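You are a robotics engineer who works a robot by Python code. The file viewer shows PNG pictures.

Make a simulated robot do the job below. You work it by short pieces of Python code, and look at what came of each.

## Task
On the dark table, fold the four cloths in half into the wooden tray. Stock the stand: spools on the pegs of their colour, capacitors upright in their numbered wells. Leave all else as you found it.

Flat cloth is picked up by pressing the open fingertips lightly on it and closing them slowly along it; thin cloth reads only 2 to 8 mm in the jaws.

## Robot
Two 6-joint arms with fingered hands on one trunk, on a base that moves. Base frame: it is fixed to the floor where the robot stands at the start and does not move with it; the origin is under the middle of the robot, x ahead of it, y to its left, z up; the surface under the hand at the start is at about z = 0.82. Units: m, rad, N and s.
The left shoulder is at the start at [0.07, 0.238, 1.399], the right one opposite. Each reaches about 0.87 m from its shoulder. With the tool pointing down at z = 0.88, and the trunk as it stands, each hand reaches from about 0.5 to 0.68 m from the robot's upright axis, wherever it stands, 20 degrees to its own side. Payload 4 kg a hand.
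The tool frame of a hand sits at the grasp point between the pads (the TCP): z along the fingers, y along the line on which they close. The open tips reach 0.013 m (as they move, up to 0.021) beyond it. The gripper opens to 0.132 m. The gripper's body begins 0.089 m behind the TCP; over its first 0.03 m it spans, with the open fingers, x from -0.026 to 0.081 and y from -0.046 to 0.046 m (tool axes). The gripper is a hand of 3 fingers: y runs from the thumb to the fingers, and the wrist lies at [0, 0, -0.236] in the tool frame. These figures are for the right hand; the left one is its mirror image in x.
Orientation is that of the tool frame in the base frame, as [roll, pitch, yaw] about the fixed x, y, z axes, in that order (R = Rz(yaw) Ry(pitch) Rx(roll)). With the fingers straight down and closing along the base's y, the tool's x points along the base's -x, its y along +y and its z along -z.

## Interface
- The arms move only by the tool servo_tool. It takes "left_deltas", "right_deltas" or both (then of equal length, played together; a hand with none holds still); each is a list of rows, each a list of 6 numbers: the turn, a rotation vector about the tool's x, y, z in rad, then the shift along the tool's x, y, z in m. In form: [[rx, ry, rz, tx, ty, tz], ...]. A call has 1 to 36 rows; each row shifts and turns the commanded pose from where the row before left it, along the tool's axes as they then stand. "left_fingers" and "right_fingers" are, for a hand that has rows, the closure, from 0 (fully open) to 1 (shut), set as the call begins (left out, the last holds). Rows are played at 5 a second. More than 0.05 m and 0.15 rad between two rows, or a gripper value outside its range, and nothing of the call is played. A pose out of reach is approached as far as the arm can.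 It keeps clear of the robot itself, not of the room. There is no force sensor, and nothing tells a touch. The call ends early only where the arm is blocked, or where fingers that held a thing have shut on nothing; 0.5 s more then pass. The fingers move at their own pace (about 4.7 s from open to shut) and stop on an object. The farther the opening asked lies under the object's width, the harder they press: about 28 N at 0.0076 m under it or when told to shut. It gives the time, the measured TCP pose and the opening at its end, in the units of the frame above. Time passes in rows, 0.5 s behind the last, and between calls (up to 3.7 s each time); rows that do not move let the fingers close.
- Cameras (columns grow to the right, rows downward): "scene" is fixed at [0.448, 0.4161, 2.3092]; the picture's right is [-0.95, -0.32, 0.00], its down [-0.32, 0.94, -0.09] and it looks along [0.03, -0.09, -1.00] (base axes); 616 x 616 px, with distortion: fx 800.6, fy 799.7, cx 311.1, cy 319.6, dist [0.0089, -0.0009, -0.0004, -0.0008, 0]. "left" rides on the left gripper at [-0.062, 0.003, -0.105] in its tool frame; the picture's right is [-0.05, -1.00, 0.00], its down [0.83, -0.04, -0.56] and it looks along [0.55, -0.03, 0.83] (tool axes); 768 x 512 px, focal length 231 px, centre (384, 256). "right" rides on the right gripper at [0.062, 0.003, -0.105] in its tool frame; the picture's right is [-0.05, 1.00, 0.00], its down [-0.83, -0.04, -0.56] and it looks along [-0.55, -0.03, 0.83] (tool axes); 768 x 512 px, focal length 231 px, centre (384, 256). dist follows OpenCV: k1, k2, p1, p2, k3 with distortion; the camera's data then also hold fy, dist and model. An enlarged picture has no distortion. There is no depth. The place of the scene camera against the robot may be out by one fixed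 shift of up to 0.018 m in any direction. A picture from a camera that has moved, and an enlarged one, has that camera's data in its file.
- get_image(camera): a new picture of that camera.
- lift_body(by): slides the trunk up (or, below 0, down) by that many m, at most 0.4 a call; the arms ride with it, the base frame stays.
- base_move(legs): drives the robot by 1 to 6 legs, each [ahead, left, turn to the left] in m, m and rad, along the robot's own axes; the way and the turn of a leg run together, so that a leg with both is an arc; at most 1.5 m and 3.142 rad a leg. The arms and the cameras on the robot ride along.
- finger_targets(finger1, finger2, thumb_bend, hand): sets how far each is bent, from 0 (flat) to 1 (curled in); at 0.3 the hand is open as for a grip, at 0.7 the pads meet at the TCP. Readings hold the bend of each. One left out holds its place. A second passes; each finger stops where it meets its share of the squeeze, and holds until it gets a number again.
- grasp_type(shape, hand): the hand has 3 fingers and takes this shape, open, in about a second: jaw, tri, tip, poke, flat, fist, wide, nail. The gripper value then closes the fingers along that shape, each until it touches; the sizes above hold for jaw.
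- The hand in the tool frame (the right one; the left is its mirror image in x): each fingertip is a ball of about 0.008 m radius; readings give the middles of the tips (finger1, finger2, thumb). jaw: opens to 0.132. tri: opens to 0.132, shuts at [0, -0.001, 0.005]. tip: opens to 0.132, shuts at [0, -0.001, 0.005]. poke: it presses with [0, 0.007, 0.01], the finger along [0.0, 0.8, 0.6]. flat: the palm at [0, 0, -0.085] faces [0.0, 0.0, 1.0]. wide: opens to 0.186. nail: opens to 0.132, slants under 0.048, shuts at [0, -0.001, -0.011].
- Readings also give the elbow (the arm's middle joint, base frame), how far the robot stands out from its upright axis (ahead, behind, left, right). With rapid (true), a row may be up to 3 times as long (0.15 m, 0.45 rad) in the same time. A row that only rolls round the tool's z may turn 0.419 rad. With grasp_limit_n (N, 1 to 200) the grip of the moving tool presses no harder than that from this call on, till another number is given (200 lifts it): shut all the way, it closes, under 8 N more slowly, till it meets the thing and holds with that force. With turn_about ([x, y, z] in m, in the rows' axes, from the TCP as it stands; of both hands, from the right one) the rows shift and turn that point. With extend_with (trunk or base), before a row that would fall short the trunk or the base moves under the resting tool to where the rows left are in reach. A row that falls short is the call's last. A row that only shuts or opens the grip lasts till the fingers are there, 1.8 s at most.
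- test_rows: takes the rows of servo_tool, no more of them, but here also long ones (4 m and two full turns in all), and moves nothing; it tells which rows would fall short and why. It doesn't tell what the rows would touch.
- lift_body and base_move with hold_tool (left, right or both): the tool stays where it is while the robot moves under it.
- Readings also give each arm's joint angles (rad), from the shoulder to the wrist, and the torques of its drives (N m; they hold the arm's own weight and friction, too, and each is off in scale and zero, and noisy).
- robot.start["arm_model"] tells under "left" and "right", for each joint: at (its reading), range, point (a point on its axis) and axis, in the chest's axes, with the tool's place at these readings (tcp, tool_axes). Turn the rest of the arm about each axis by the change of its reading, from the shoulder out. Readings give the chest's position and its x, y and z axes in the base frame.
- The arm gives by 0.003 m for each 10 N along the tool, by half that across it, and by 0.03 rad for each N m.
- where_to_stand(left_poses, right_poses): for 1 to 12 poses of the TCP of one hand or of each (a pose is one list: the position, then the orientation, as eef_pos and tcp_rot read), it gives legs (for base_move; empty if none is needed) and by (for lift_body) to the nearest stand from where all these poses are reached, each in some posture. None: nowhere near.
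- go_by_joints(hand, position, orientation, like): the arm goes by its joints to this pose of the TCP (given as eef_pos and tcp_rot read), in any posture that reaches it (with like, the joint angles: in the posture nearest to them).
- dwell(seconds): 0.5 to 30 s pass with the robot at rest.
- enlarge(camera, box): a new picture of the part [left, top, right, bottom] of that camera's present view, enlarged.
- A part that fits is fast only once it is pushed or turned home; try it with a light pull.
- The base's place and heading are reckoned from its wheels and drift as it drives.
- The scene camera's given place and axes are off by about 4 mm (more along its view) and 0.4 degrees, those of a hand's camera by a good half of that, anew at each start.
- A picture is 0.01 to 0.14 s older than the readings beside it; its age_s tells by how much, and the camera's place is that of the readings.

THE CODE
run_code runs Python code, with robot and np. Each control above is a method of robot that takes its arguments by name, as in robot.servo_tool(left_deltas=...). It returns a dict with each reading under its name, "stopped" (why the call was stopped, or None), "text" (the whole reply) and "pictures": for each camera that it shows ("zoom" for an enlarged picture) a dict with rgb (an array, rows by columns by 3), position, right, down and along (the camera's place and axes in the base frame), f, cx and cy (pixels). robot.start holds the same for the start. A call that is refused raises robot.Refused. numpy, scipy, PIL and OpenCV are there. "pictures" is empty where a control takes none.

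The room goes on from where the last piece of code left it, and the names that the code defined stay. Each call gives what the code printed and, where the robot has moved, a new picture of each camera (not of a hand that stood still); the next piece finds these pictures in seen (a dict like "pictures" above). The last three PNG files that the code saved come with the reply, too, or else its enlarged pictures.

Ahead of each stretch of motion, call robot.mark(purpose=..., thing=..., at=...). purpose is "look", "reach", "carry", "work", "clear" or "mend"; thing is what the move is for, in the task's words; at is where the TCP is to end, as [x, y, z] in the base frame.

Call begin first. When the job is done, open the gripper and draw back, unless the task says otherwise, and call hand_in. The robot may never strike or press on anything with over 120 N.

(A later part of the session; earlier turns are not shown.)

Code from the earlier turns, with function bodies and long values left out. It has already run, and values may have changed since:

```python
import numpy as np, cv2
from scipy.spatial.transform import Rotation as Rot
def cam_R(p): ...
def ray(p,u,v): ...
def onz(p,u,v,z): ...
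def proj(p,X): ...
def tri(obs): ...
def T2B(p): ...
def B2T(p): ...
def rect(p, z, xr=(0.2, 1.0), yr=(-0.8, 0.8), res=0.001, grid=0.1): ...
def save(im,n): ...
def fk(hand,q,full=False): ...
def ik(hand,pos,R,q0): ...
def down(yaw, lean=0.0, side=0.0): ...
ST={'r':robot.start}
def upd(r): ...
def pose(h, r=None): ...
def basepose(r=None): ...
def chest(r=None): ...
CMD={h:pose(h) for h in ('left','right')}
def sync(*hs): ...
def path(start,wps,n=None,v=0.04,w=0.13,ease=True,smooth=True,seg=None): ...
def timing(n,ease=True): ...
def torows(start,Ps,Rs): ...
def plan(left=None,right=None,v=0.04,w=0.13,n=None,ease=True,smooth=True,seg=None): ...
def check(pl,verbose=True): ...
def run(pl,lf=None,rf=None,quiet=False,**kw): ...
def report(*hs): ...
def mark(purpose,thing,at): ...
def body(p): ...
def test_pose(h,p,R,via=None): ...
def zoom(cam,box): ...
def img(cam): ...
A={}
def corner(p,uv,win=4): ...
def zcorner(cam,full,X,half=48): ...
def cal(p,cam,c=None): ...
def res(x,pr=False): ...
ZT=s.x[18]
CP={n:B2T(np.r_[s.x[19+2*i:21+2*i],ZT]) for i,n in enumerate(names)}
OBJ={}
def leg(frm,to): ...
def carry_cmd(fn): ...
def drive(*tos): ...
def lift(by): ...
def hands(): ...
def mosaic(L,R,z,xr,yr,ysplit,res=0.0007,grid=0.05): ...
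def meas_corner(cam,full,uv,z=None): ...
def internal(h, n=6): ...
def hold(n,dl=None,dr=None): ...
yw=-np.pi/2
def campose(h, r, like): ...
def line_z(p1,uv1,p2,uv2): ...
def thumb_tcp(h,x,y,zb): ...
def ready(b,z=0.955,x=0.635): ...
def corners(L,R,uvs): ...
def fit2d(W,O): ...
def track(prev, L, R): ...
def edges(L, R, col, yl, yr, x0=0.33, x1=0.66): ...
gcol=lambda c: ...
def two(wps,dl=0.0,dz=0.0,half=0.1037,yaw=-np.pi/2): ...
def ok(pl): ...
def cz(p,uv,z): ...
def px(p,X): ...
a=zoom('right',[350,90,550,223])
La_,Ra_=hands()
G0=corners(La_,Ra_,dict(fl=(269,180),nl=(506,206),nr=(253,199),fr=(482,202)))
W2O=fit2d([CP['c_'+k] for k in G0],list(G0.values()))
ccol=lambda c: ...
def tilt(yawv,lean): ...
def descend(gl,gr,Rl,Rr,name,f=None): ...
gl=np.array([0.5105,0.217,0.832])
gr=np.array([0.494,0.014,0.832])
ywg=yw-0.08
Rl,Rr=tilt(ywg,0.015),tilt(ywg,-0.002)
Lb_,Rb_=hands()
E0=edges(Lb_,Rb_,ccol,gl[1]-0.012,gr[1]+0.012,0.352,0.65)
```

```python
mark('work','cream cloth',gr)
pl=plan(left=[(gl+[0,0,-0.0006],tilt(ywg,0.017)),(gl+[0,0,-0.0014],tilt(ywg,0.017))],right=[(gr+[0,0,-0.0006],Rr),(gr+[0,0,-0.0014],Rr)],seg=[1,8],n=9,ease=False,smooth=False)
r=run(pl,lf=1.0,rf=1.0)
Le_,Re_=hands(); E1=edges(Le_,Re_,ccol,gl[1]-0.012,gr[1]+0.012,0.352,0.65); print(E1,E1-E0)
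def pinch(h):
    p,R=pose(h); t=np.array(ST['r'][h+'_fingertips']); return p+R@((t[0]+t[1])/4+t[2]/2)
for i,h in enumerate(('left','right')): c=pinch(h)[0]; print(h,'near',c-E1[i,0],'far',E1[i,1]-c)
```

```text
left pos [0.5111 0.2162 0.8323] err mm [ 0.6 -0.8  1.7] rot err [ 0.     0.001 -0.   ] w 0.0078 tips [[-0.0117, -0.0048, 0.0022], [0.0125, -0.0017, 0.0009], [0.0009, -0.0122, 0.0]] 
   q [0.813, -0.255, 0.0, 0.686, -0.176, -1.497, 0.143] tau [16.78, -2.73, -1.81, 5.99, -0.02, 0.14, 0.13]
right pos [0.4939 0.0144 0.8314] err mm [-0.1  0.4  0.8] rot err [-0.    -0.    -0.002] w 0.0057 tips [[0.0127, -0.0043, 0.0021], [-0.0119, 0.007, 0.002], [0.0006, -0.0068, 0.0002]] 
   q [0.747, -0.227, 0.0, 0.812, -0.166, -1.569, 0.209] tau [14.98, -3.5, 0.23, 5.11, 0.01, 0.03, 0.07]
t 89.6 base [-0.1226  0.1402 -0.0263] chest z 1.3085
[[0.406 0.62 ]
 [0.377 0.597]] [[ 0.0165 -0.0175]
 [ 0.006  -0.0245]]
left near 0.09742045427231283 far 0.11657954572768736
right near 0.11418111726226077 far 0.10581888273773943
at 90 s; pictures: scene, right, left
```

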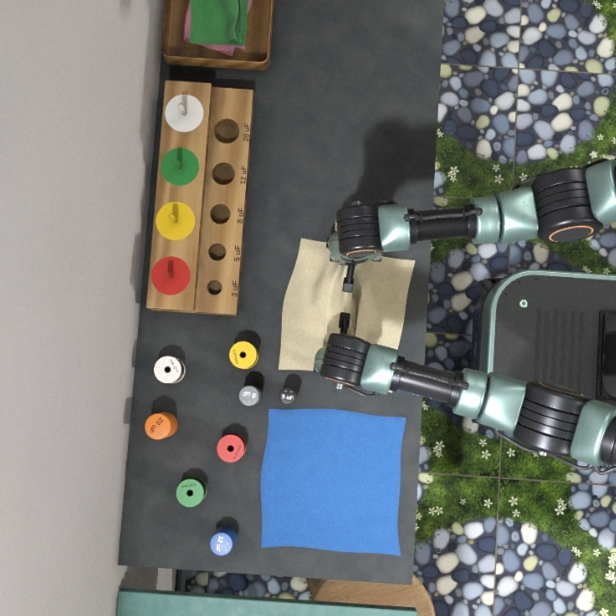

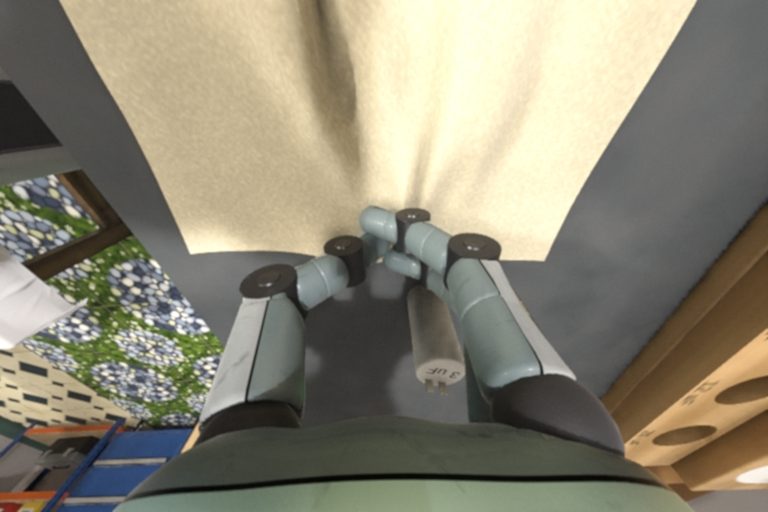

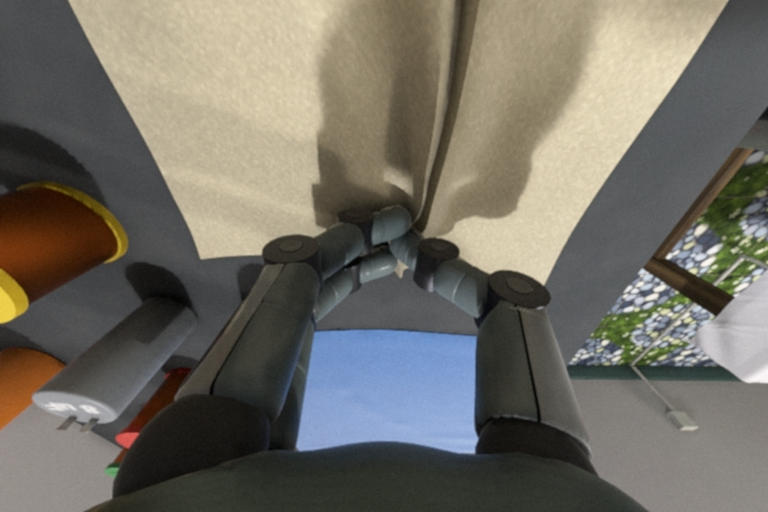

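```python
a=zoom('right',[300,160,470,283]); b=zoom('left',[320,160,490,283]); save(np.vstack([a['rgb'],b['rgb']]),'a.png')
save(mosaic(Le_,Re_,ZT,(0.35,0.64),(-0.03,0.27),0.115,res=0.0004),'b.png')
c=zoom('scene',[300,200,400,300]); save(c['rgb'],'c.png')
```

```text
at 90 s; pictures: a.png, b.png, c.png
```

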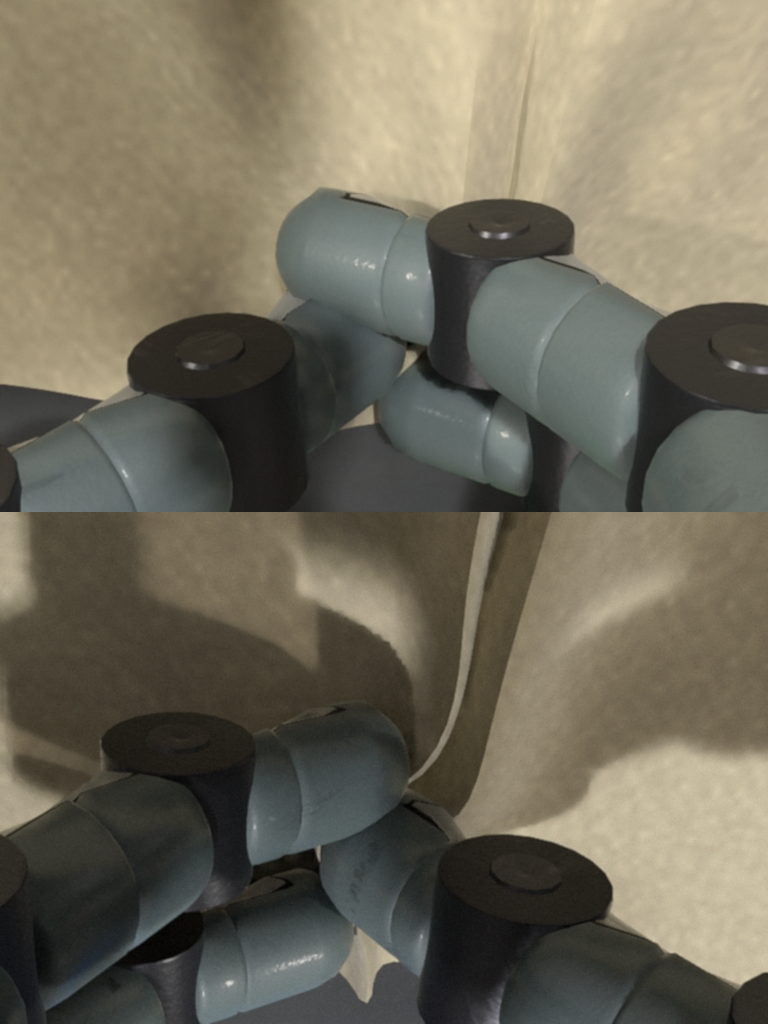

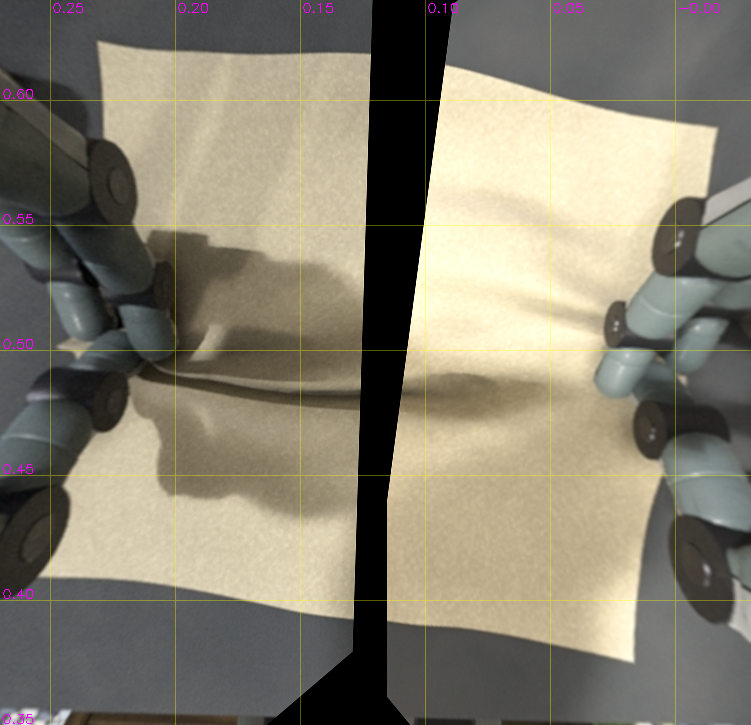

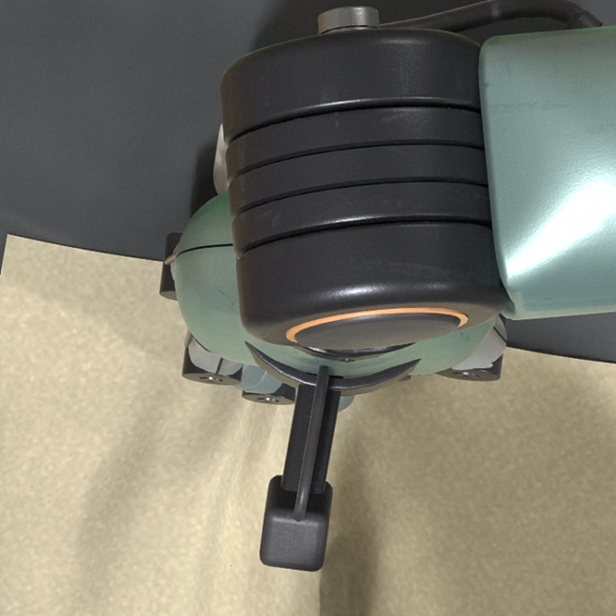

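```python
pL,pR=CMD['left'][0],CMD['right'][0]
pl=plan(left=[(pL+[0.001,0.001,0.045],Rl)],right=[(pR+[0.004,0.002,0.045],Rr)],n=5)
if ok(pl):
    mark('work','cream cloth',pl['right'][1][-1])
    r=run(pl)
    Le_,Re_=hands(); E2=edges(Le_,Re_,ccol,gl[1]-0.012,gr[1]+0.012,0.352,0.65); print(E2)
    for i,h in enumerate(('left','right')): c=pinch(h)[0]; print(h,'near',c-E2[i,0],'far',E2[i,1]-c)
    a=zoom('right',[300,160,470,283]); save(a['rgb'],'a.png')
```

```text
left pos [0.5122 0.2175 0.876 ] err mm [ 0.7 -0.5  0.4] rot err [-0.    -0.003 -0.   ] w 0.0054 tips [[-0.0117, -0.0048, 0.0022], [0.0125, -0.0017, 0.0009], [0.0001, -0.0121, 0.0018]] 
   q [0.796, -0.269, 0.0, 0.853, -0.19, -1.646, 0.122] tau [18.29, -3.02, -1.84, 6.43, 0.11, 0.06, 0.18]
right pos [0.4978 0.0165 0.8757] err mm [-0.2  0.5  0.1] rot err [-0.    -0.    -0.002] w 0.0036 tips [[0.0115, -0.0049, 0.0018], [-0.0114, 0.0067, 0.0011], [0.0004, -0.0063, -0.0001]] 
   q [0.757, -0.243, 0.0, 0.929, -0.176, -1.696, 0.199] tau [15.66, -3.01, 0.26, 5.17, 0.0, 0.11, 0.07]
t 92.1 base [-0.1226  0.1402 -0.0263] chest z 1.3085
[[0.422  0.61  ]
 [0.395  0.5845]]
left near 0.08255088238252961 far 0.10544911761747056
right near 0.10015532088886475 far 0.08934467911113547
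at 92 s; pictures: scene, right, left, a.png
```

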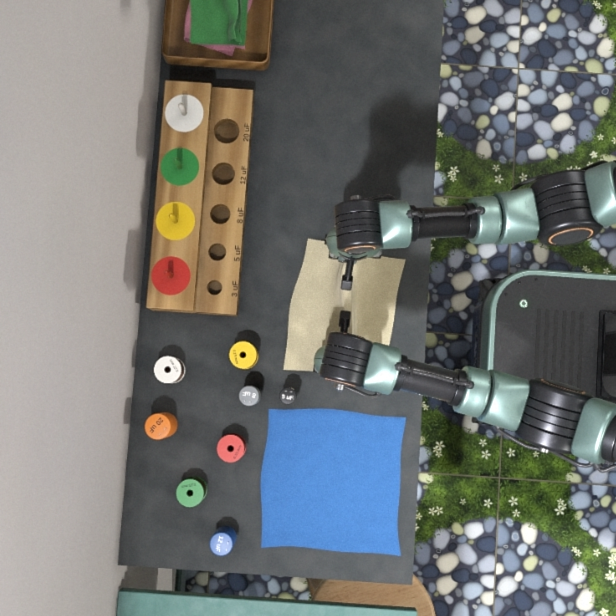

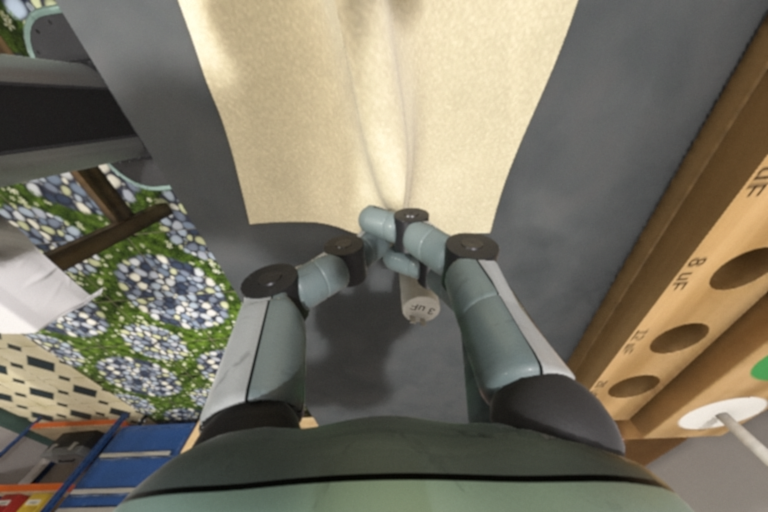

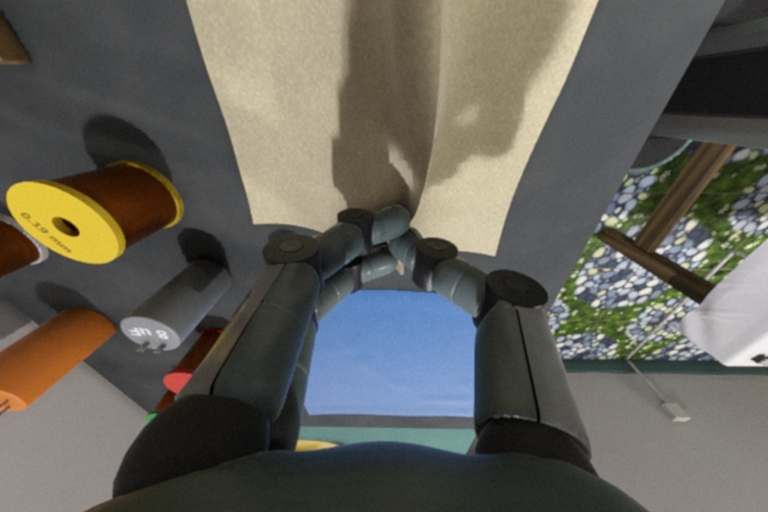

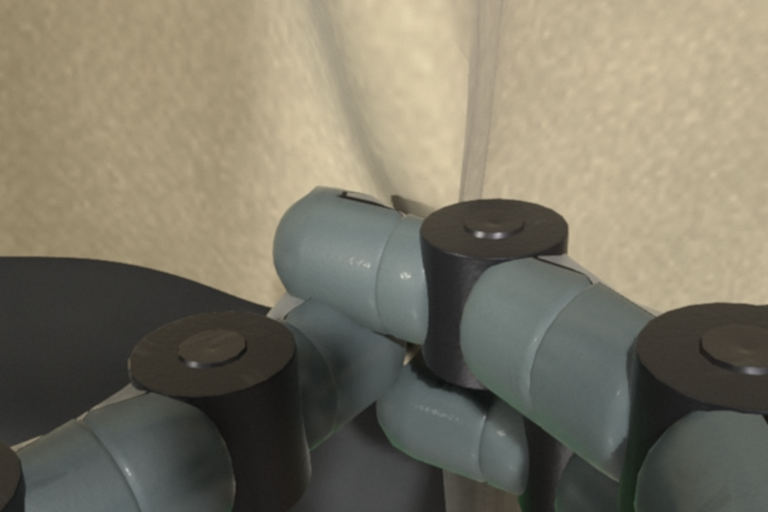

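```python
pR=CMD['right'][0]
p1=np.array([0.515,0.0215,0.834])
pl=plan(right=[(p1,Rr)],n=5)
if ok(pl):
    mark('mend','cream cloth',p1)
    r=run(pl)
    Le_,Re_=hands(); E3=edges(Le_,Re_,ccol,gl[1]-0.012,0.033,0.352,0.65); print(E3)
    a=zoom('right',[230,100,560,320]); save(a['rgb'],'a.png')
    save(mosaic(Le_,Re_,ZT,(0.35,0.64),(-0.03,0.27),0.125,res=0.0004),'b.png')
```

```text
right pos [0.5156 0.0217 0.8339] err mm [ 0.6  0.2 -0.1] rot err [-0.    -0.    -0.002] w 0.0036 tips [[0.0115, -0.0049, 0.0018], [-0.0114, 0.0067, 0.0011], [0.0004, -0.0063, -0.0001]] 
   q [0.89, -0.223, 0.0, 0.562, -0.14, -1.464, 0.244] tau [15.76, -2.26, 0.18, 4.94, -0.06, 0.13, 0.06]
t 93.6 base [-0.1226  0.1402 -0.0263] chest z 1.3085
[[0.422 0.609]
 [0.402 0.584]]
at 94 s; pictures: scene, right, a.png, b.png
```

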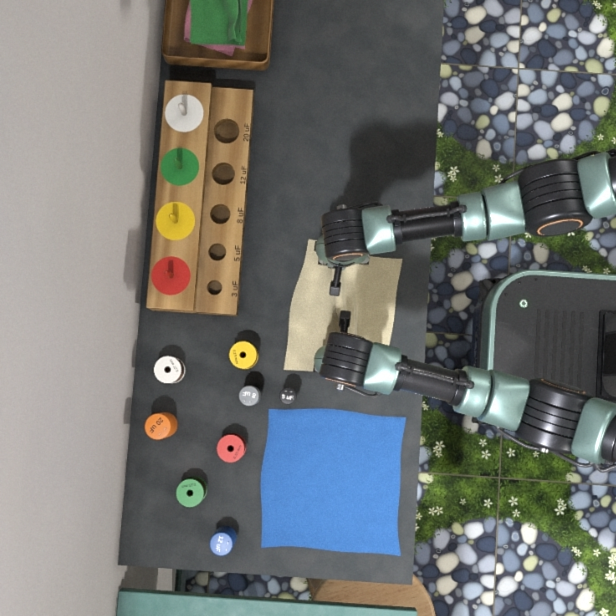

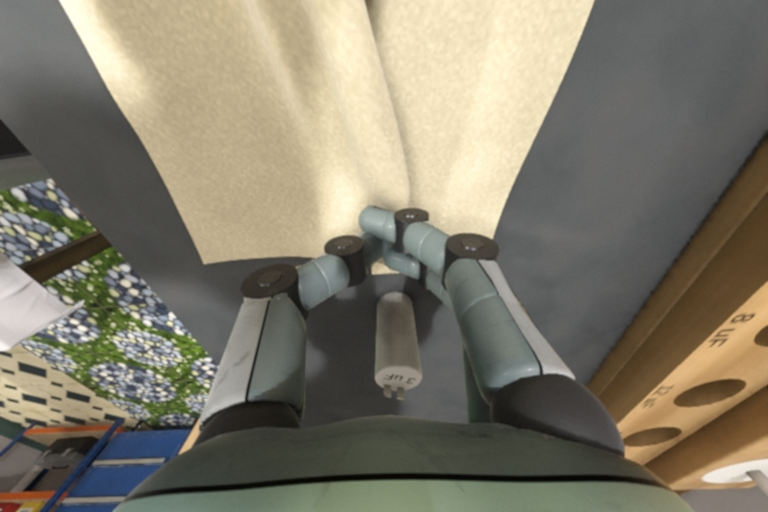

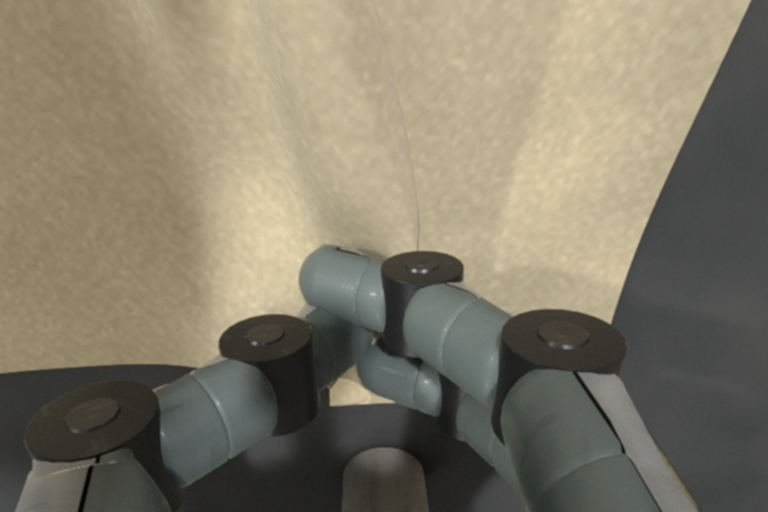

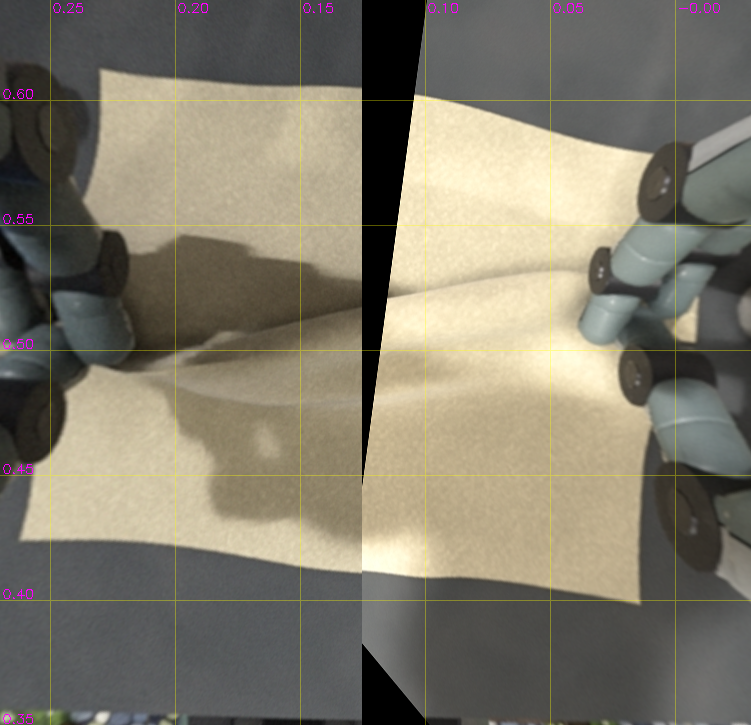

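```python
Rr2=tilt(ywg,0.09); g2=np.array([0.4995,0.0225,0.834])
pl=plan(right=[(p1+[-0.003,0,0.005],tilt(ywg,0.02)),(g2+[0,0,0.006],Rr2),(g2,Rr2)],seg=[1,4,2],n=7,ease=False,smooth=False)
if ok(pl):
    mark('mend','cream cloth',g2)
    r=run(pl,rf=0.77)
    Le_,Re_=hands(); E4=edges(Le_,Re_,ccol,gl[1]-0.012,0.033,0.352,0.65); print(E4)
    a=zoom('right',[270,140,510,300]); save(a['rgb'],'a.png')
```

```text
right pos [0.4991 0.0234 0.8364] err mm [-0.4  0.9  2.4] rot err [ 0.005  0.006 -0.002] w 0.0315 tips [[0.0119, 0.0228, 0.0045], [-0.0121, 0.0227, 0.0049], [0.0003, -0.0242, 0.0038]] 
   q [0.681, -0.255, 0.0, 0.927, -0.213, -1.536, 0.208] tau [12.92, -3.17, 0.21, 4.1, 0.12, 0.57, 0.11]
t 95.4 base [-0.1226  0.1402 -0.0263] chest z 1.3086
[[0.422 0.609]
 [0.404 0.584]]
at 95 s; pictures: scene, right, a.png
```

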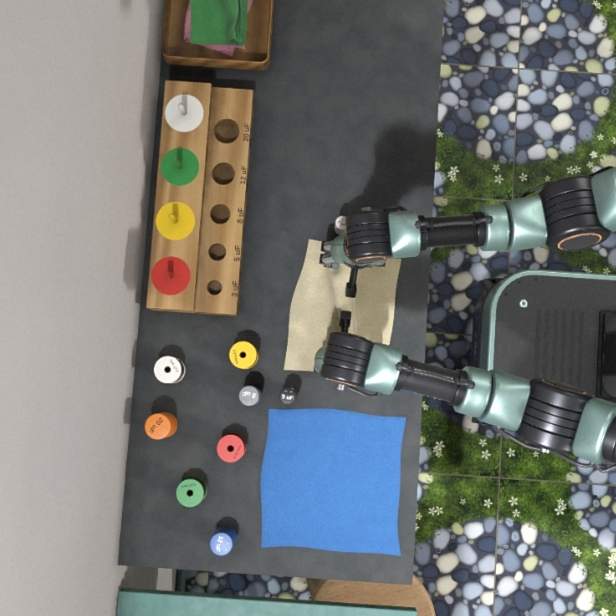

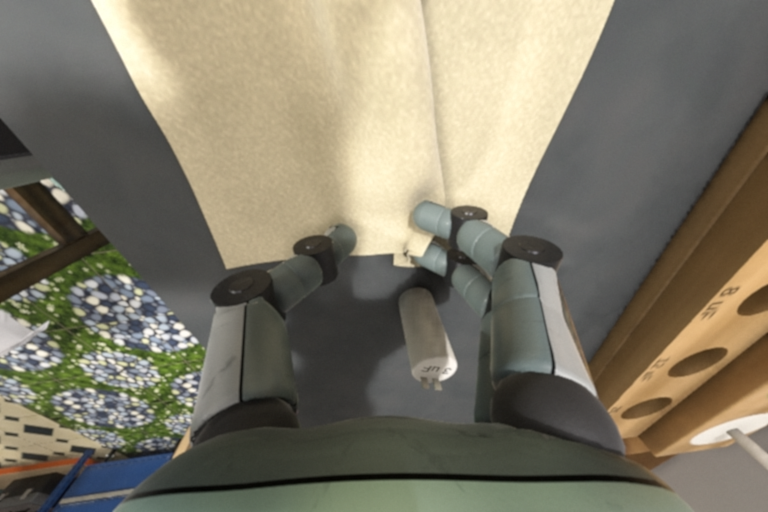

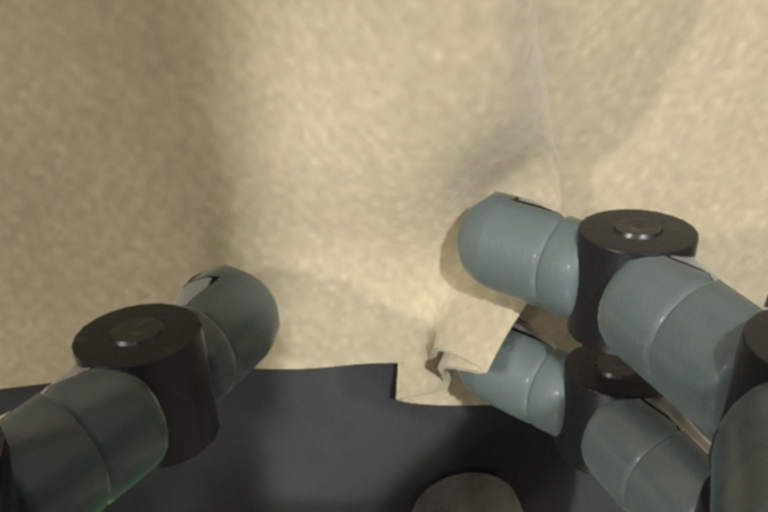

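```python
mark('mend','cream cloth',g2)
pl=plan(right=[(g2+[0,0,-0.001],Rr2)],n=7,ease=False)
r=run(pl,rf=1.0)
Le_,Re_=hands(); E5=edges(Le_,Re_,ccol,gl[1]-0.012,0.033,0.352,0.65); print(E5,E5-E4)
a=zoom('right',[270,140,510,300]); save(a['rgb'],'a.png')
```

```text
right pos [0.4995 0.0237 0.8343] err mm [-0.   1.2  1.3] rot err [ 0.003  0.004 -0.002] w 0.0063 tips [[0.0122, -0.0059, 0.0009], [-0.0117, -0.0031, 0.0025], [0.0006, -0.0149, 0.001]] 
   q [0.679, -0.255, 0.0, 0.925, -0.213, -1.532, 0.208] tau [13.56, -2.85, 0.21, 4.78, -0.21, 0.11, 0.05]
t 98.5 base [-0.1226  0.1402 -0.0263] chest z 1.3085
[[0.4255 0.608 ]
 [0.418  0.5745]] [[ 0.0035 -0.001 ]
 [ 0.014  -0.0095]]
at 99 s; pictures: scene, right, a.png
```

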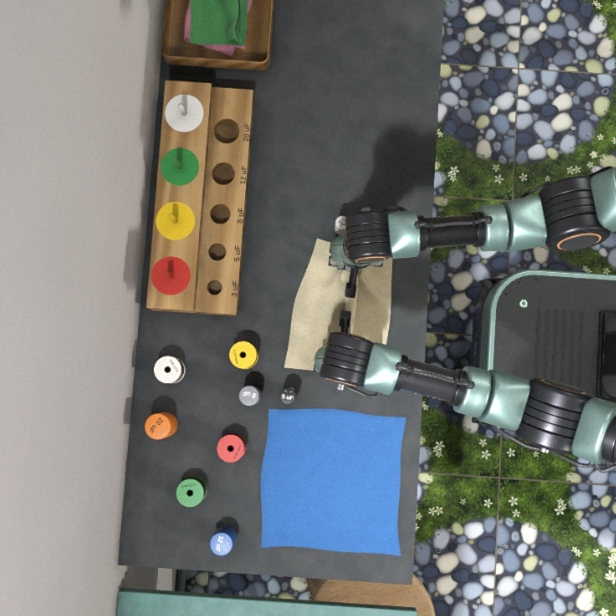

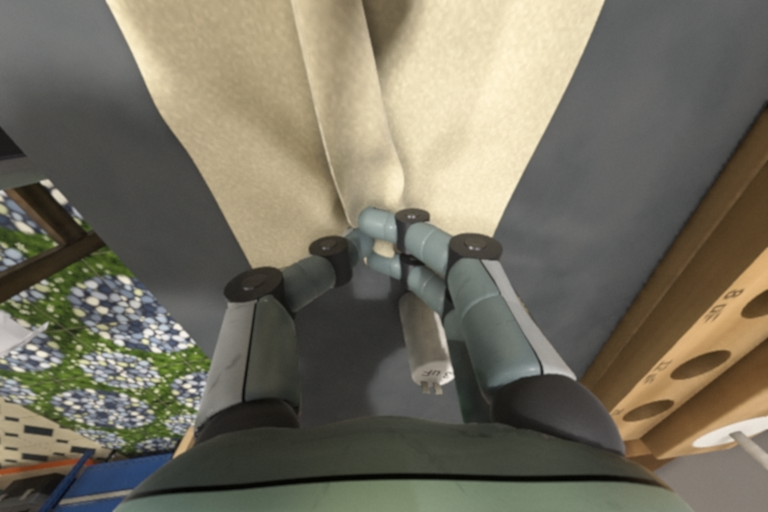

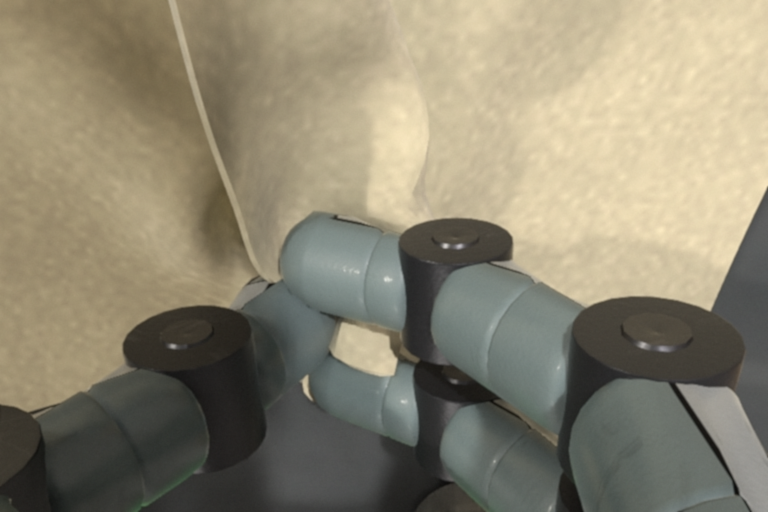

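```python
pL=CMD['left'][0]
pl=plan(right=[(np.array([0.505,0.0215,0.879]),tilt(ywg,0.02))],n=5)
if ok(pl):
    mark('work','cream cloth',pl['right'][1][-1])
    r=run(pl)
    Le_,Re_=hands(); E6=edges(Le_,Re_,ccol,gl[1]-0.012,0.033,0.352,0.65); print(E6)
    for i,h in enumerate(('left','right')): c=pinch(h)[0]; print(h,c,'near',c-E6[i,0],'far',E6[i,1]-c)
    save(mosaic(Le_,Re_,ZT,(0.35,0.64),(-0.03,0.27),0.125,res=0.0004),'b.png')
```

```text
right pos [0.505  0.0221 0.8789] err mm [-0.   0.6 -0.1] rot err [-0.003 -0.002 -0.004] w 0.0057 tips [[0.0122, -0.0059, 0.0009], [-0.0117, -0.0031, 0.0025], [0.0006, -0.0149, 0.001]] 
   q [0.771, -0.253, 0.0, 0.911, -0.192, -1.674, 0.209] tau [15.51, -3.11, 0.22, 5.72, 0.01, -0.07, 0.05]
t 99.9 base [-0.1226  0.1402 -0.0263] chest z 1.3084
[[0.4305 0.6075]
 [0.436  0.574 ]]
left 0.504235158516324 near 0.0737351585163239 far 0.1032648414836762
right 0.4953563462932965 near 0.05935634629329645 far 0.07864365370670368
at 100 s; pictures: scene, right, b.png
```

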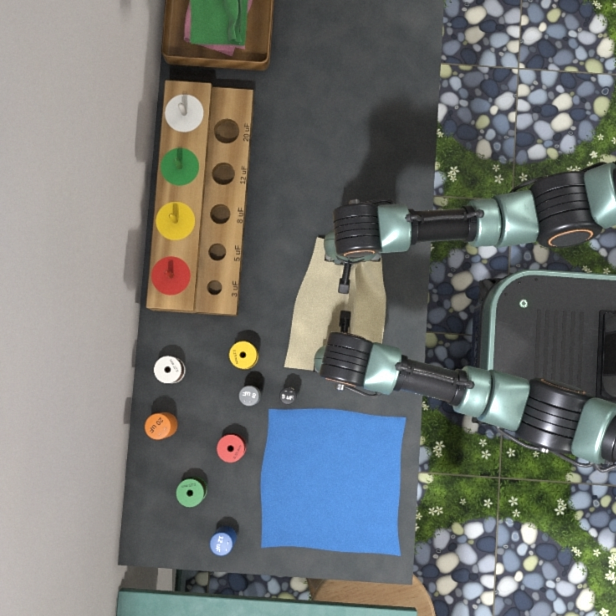

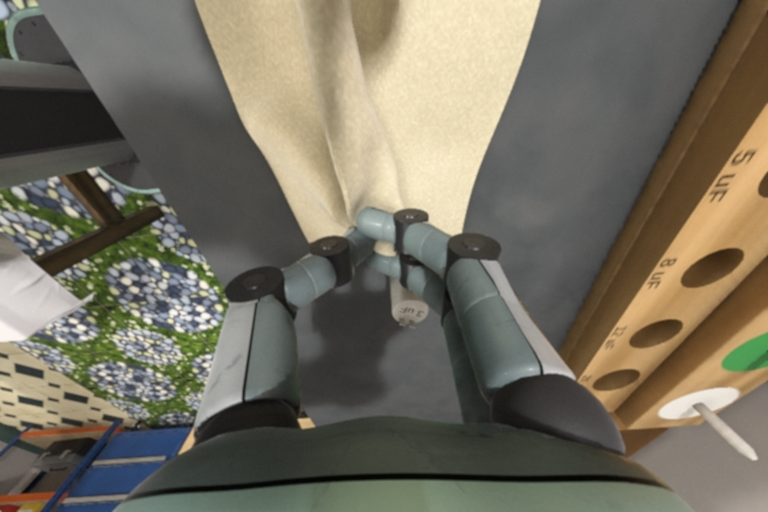

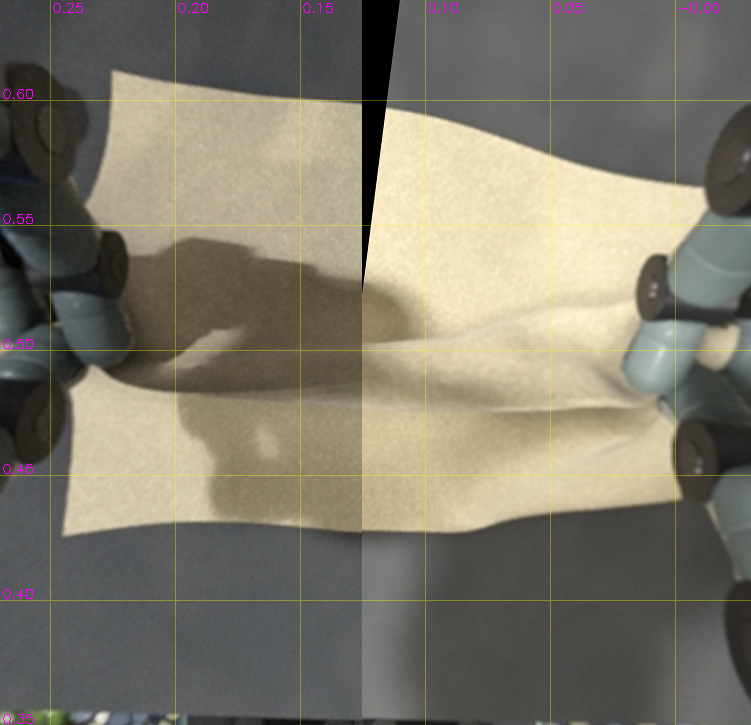

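```python
pl=plan(**two([(0.520,0.126,0.94,0.02),(0.531,0.124,0.998,0.03)],dl=0.003,dz=0.008,half=0.0975,yaw=yw-0.04),v=0.024,w=0.075)
if ok(pl):
    mark('carry','cream cloth',pl['right'][1][-1])
    r=run(pl)
    if not r['stopped']:
        mark('carry','cream cloth',[0.705,-0.6,0.998])
        r=drive((0.055,-0.478,-0.025)); report()
        z1=zoom('scene',[150,0,280,110]); Lf,Rf=hands()
```

```text
left pos [0.5344 0.2213 1.0073] err mm [ 0.4 -0.2  1.3] rot err [-0.001  0.    -0.004] w 0.0051 tips [[-0.0117, -0.0048, 0.0022], [0.0125, -0.0017, 0.0009], [0.0001, -0.0121, 0.0018]] 
   q [0.972, -0.272, 0.0, 0.956, -0.169, -1.909, 0.15] tau [19.88, -2.26, -1.89, 6.26, 0.22, 0.16, 0.2]
right pos [0.531  0.0264 0.9988] err mm [-0.  -0.1  0.8] rot err [ 0.004  0.002 -0.005] w 0.0057 tips [[0.0122, -0.0059, 0.0009], [-0.0117, -0.0031, 0.0025], [0.0006, -0.0149, 0.001]] 
   q [0.969, -0.262, 0.0, 0.939, -0.157, -1.888, 0.182] tau [16.82, -2.44, 0.18, 5.37, 0.04, 0.05, 0.02]
t 101.8 base [-0.1226  0.1402 -0.0263] chest z 1.3084
legs [[ 0.193 -0.613  0.001]] -> [ 0.0517 -0.4739 -0.0303]
left pos [ 0.7104 -0.4012  1.0068] err mm [ 1.7 -6.   0.7] rot err [-0.001  0.    -0.005] w 0.0051 tips [[-0.0117, -0.0048, 0.0022], [0.0125, -0.0017, 0.0009], [0.0001, -0.0121, 0.0018]] 
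   q [0.97, -0.272, 0.0, 0.958, -0.169, -1.909, 0.15] tau [20.55, -2.33, -1.88, 6.18, 0.25, 0.17, 0.16]
right pos [ 0.7054 -0.5955  0.9986] err mm [ 0.5 -5.3  0.5] rot err [ 0.002  0.002 -0.007] w 0.0057 tips [[0.0122, -0.0059, 0.0009], [-0.0117, -0.0031, 0.0025], [0.0006, -0.0149, 0.001]] 
   q [0.967, -0.264, 0.0, 0.941, -0.159, -1.887, 0.182] tau [17.04, -2.17, 0.19, 5.13, -0.04, 0.14, 0.07]
t 105.7 base [ 0.0517 -0.4739 -0.0303] chest z 1.3085
at 106 s; pictures: scene, right, left, 423_zoom.png
```

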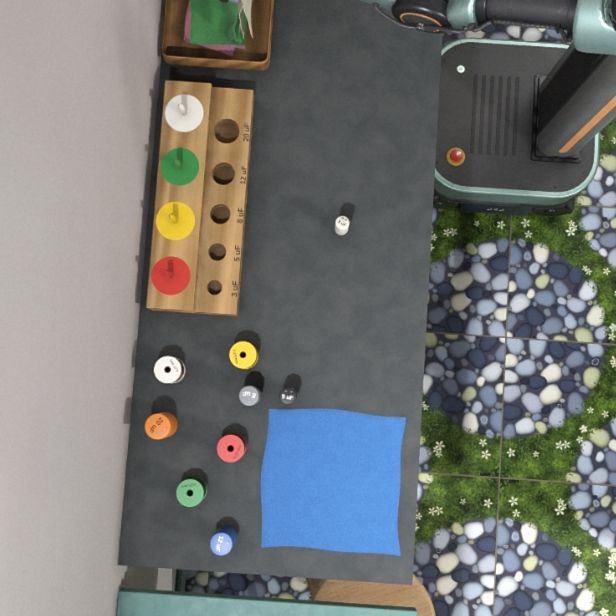

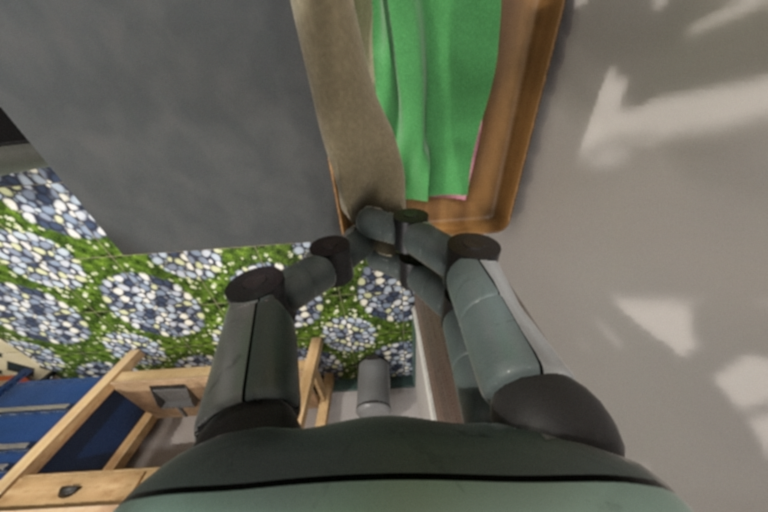

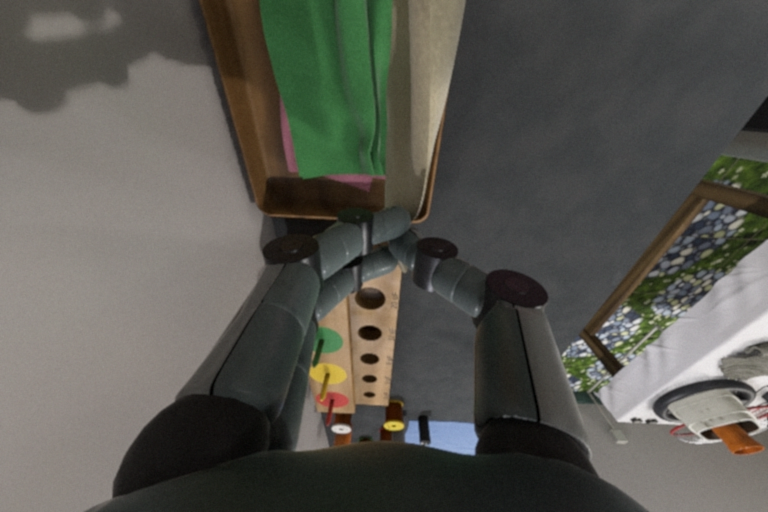

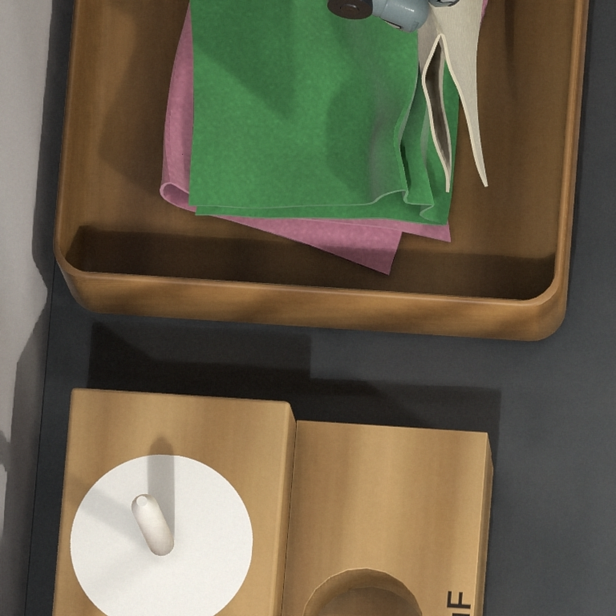

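```python
save(mosaic(Lf,Rf,0.857,(0.62,0.9),(-0.7,-0.3),-0.5,res=0.0004),'b.png')
for h in ('left','right'): CMD[h]=internal(h); print(CMD[h][0],pinch(h))
```

```text
[ 0.7104 -0.4026  1.0066] [ 0.7028 -0.4006  1.0049]
[ 0.7057 -0.597   0.9986] [ 0.6958 -0.5946  0.997 ]
at 106 s; pictures: scene, b.png
```

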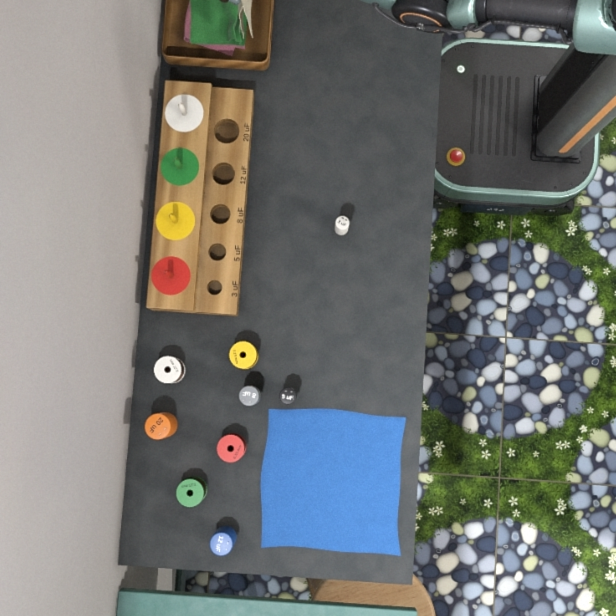

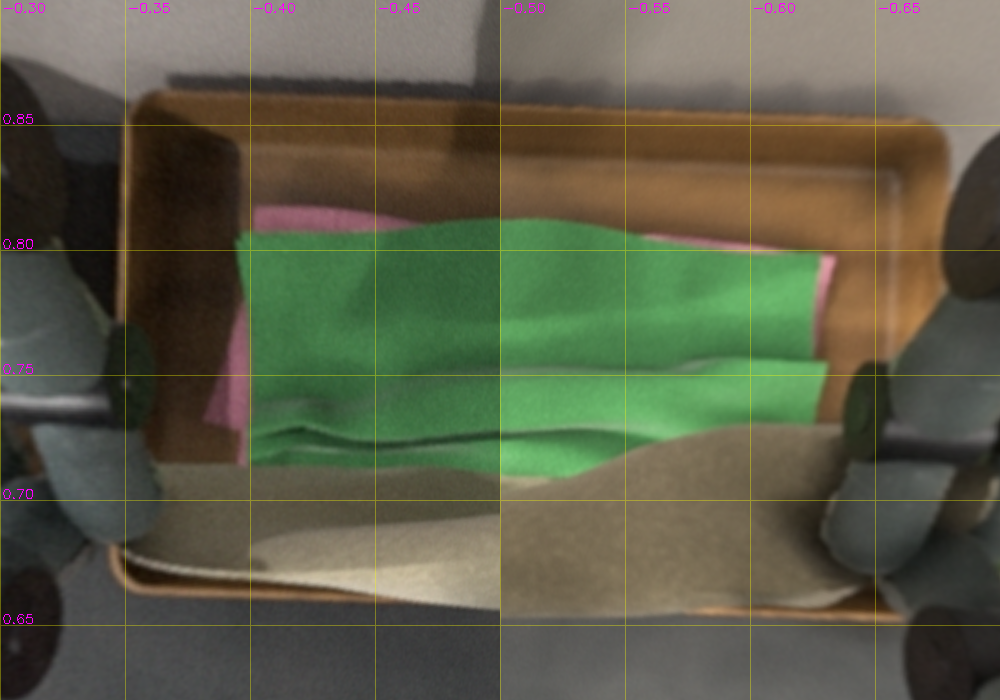

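```python
done=False
for yc in (-0.510,-0.505,-0.500):
    LAY=[(0.706,yc+0.003,0.945,0.05),(0.717,yc,0.920,0.13),(0.746,yc,0.890,0.28),(0.775,yc,0.868,0.43),(0.792,yc,0.860,0.50)]
    pl=plan(**two(LAY,dl=[0.006,0.007,0.011,0.015,0.018],dz=[0.018,0.018,0.012,0.005,0.002],half=0.0975,yaw=yw-0.038),v=0.016,w=0.06)
    if ok(pl): done=True; break
if done:
    print(yc); mark('work','cream cloth',pl['right'][1][-1])
    r=run(pl)
    z1=zoom('scene',[150,0,280,110]); Lf,Rf=hands()
    save(z1['rgb'],'a.png'); save(mosaic(Lf,Rf,0.837,(0.65,0.87),(-0.69,-0.33),yc,res=0.0004),'b.png')
```

```text
-0.51
left pos [ 0.8109 -0.4126  0.8617] err mm [ 0.9 -0.1 -0.3] rot err [-0.001  0.002  0.002] w 0.0051 tips [[-0.0117, -0.0048, 0.0022], [0.0125, -0.0017, 0.0009], [0.0001, -0.0121, 0.0018]] 
   q [0.941, -0.25, 0.0, 0.461, -0.3, -0.935, 0.283] tau [19.79, -2.64, -1.77, 6.95, -0.02, 0.42, 0.16]
right pos [ 0.7916 -0.6076  0.8599] err mm [-0.4 -0.1 -0.1] rot err [-0.001 -0.001  0.002] w 0.0057 tips [[0.012, -0.0066, -0.0003], [-0.0118, -0.0035, 0.0018], [0.0006, -0.0149, 0.001]] 
   q [0.798, -0.223, 0.0, 0.721, -0.232, -1.031, 0.194] tau [15.96, -3.53, 0.25, 5.63, -0.09, 0.47, 0.06]
t 110.3 base [ 0.0518 -0.4743 -0.0303] chest z 1.3085
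at 110 s; pictures: scene, right, left, a.png, b.png
```

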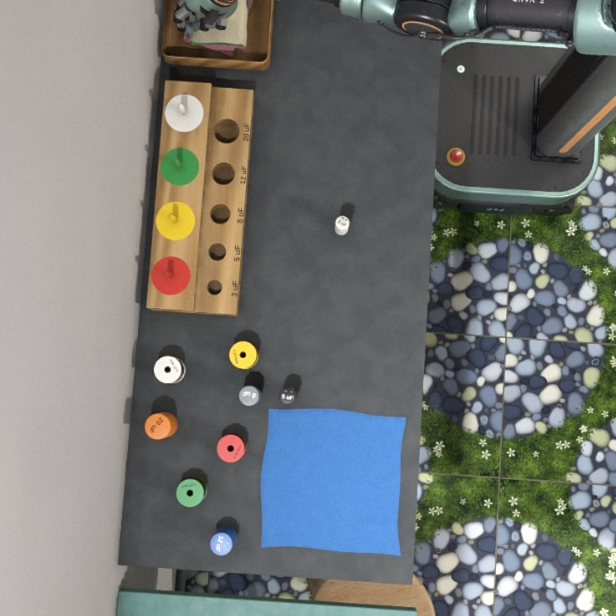

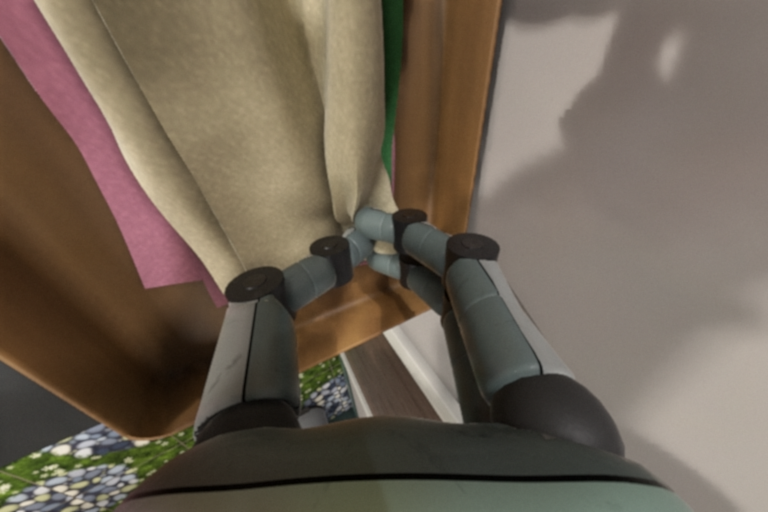

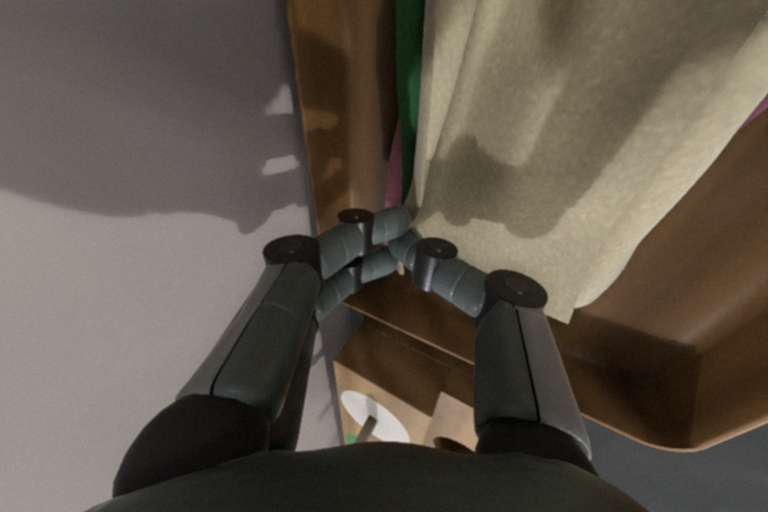

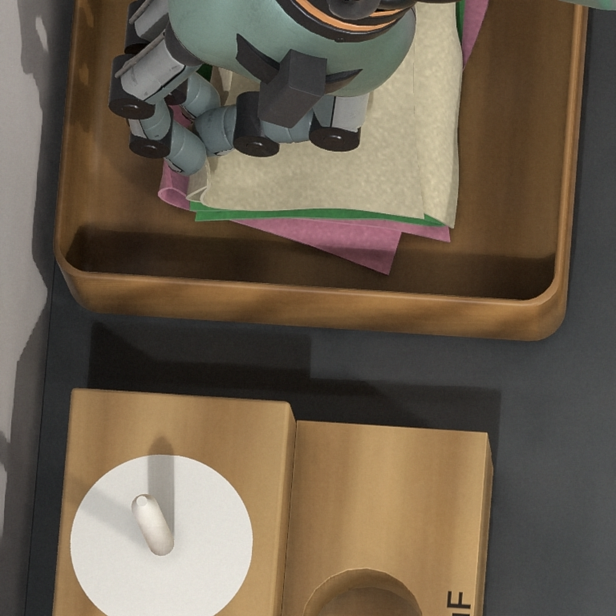

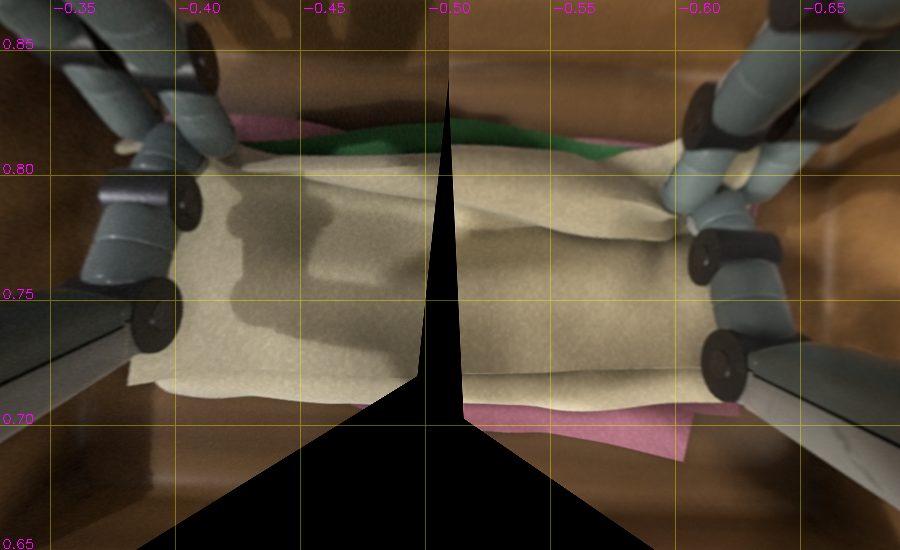

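```python
a=zoom('left',[500,200,700,333]); b=zoom('scene',[205,0,275,70]); c=zoom('right',[100,160,330,313])
save(np.vstack([a['rgb'],c['rgb']]),'a.png'); save(cv2.resize(b['rgb'],None,fx=1.5,fy=1.5,interpolation=cv2.INTER_CUBIC),'b.png')
```

```text
at 110 s; pictures: a.png, b.png
```

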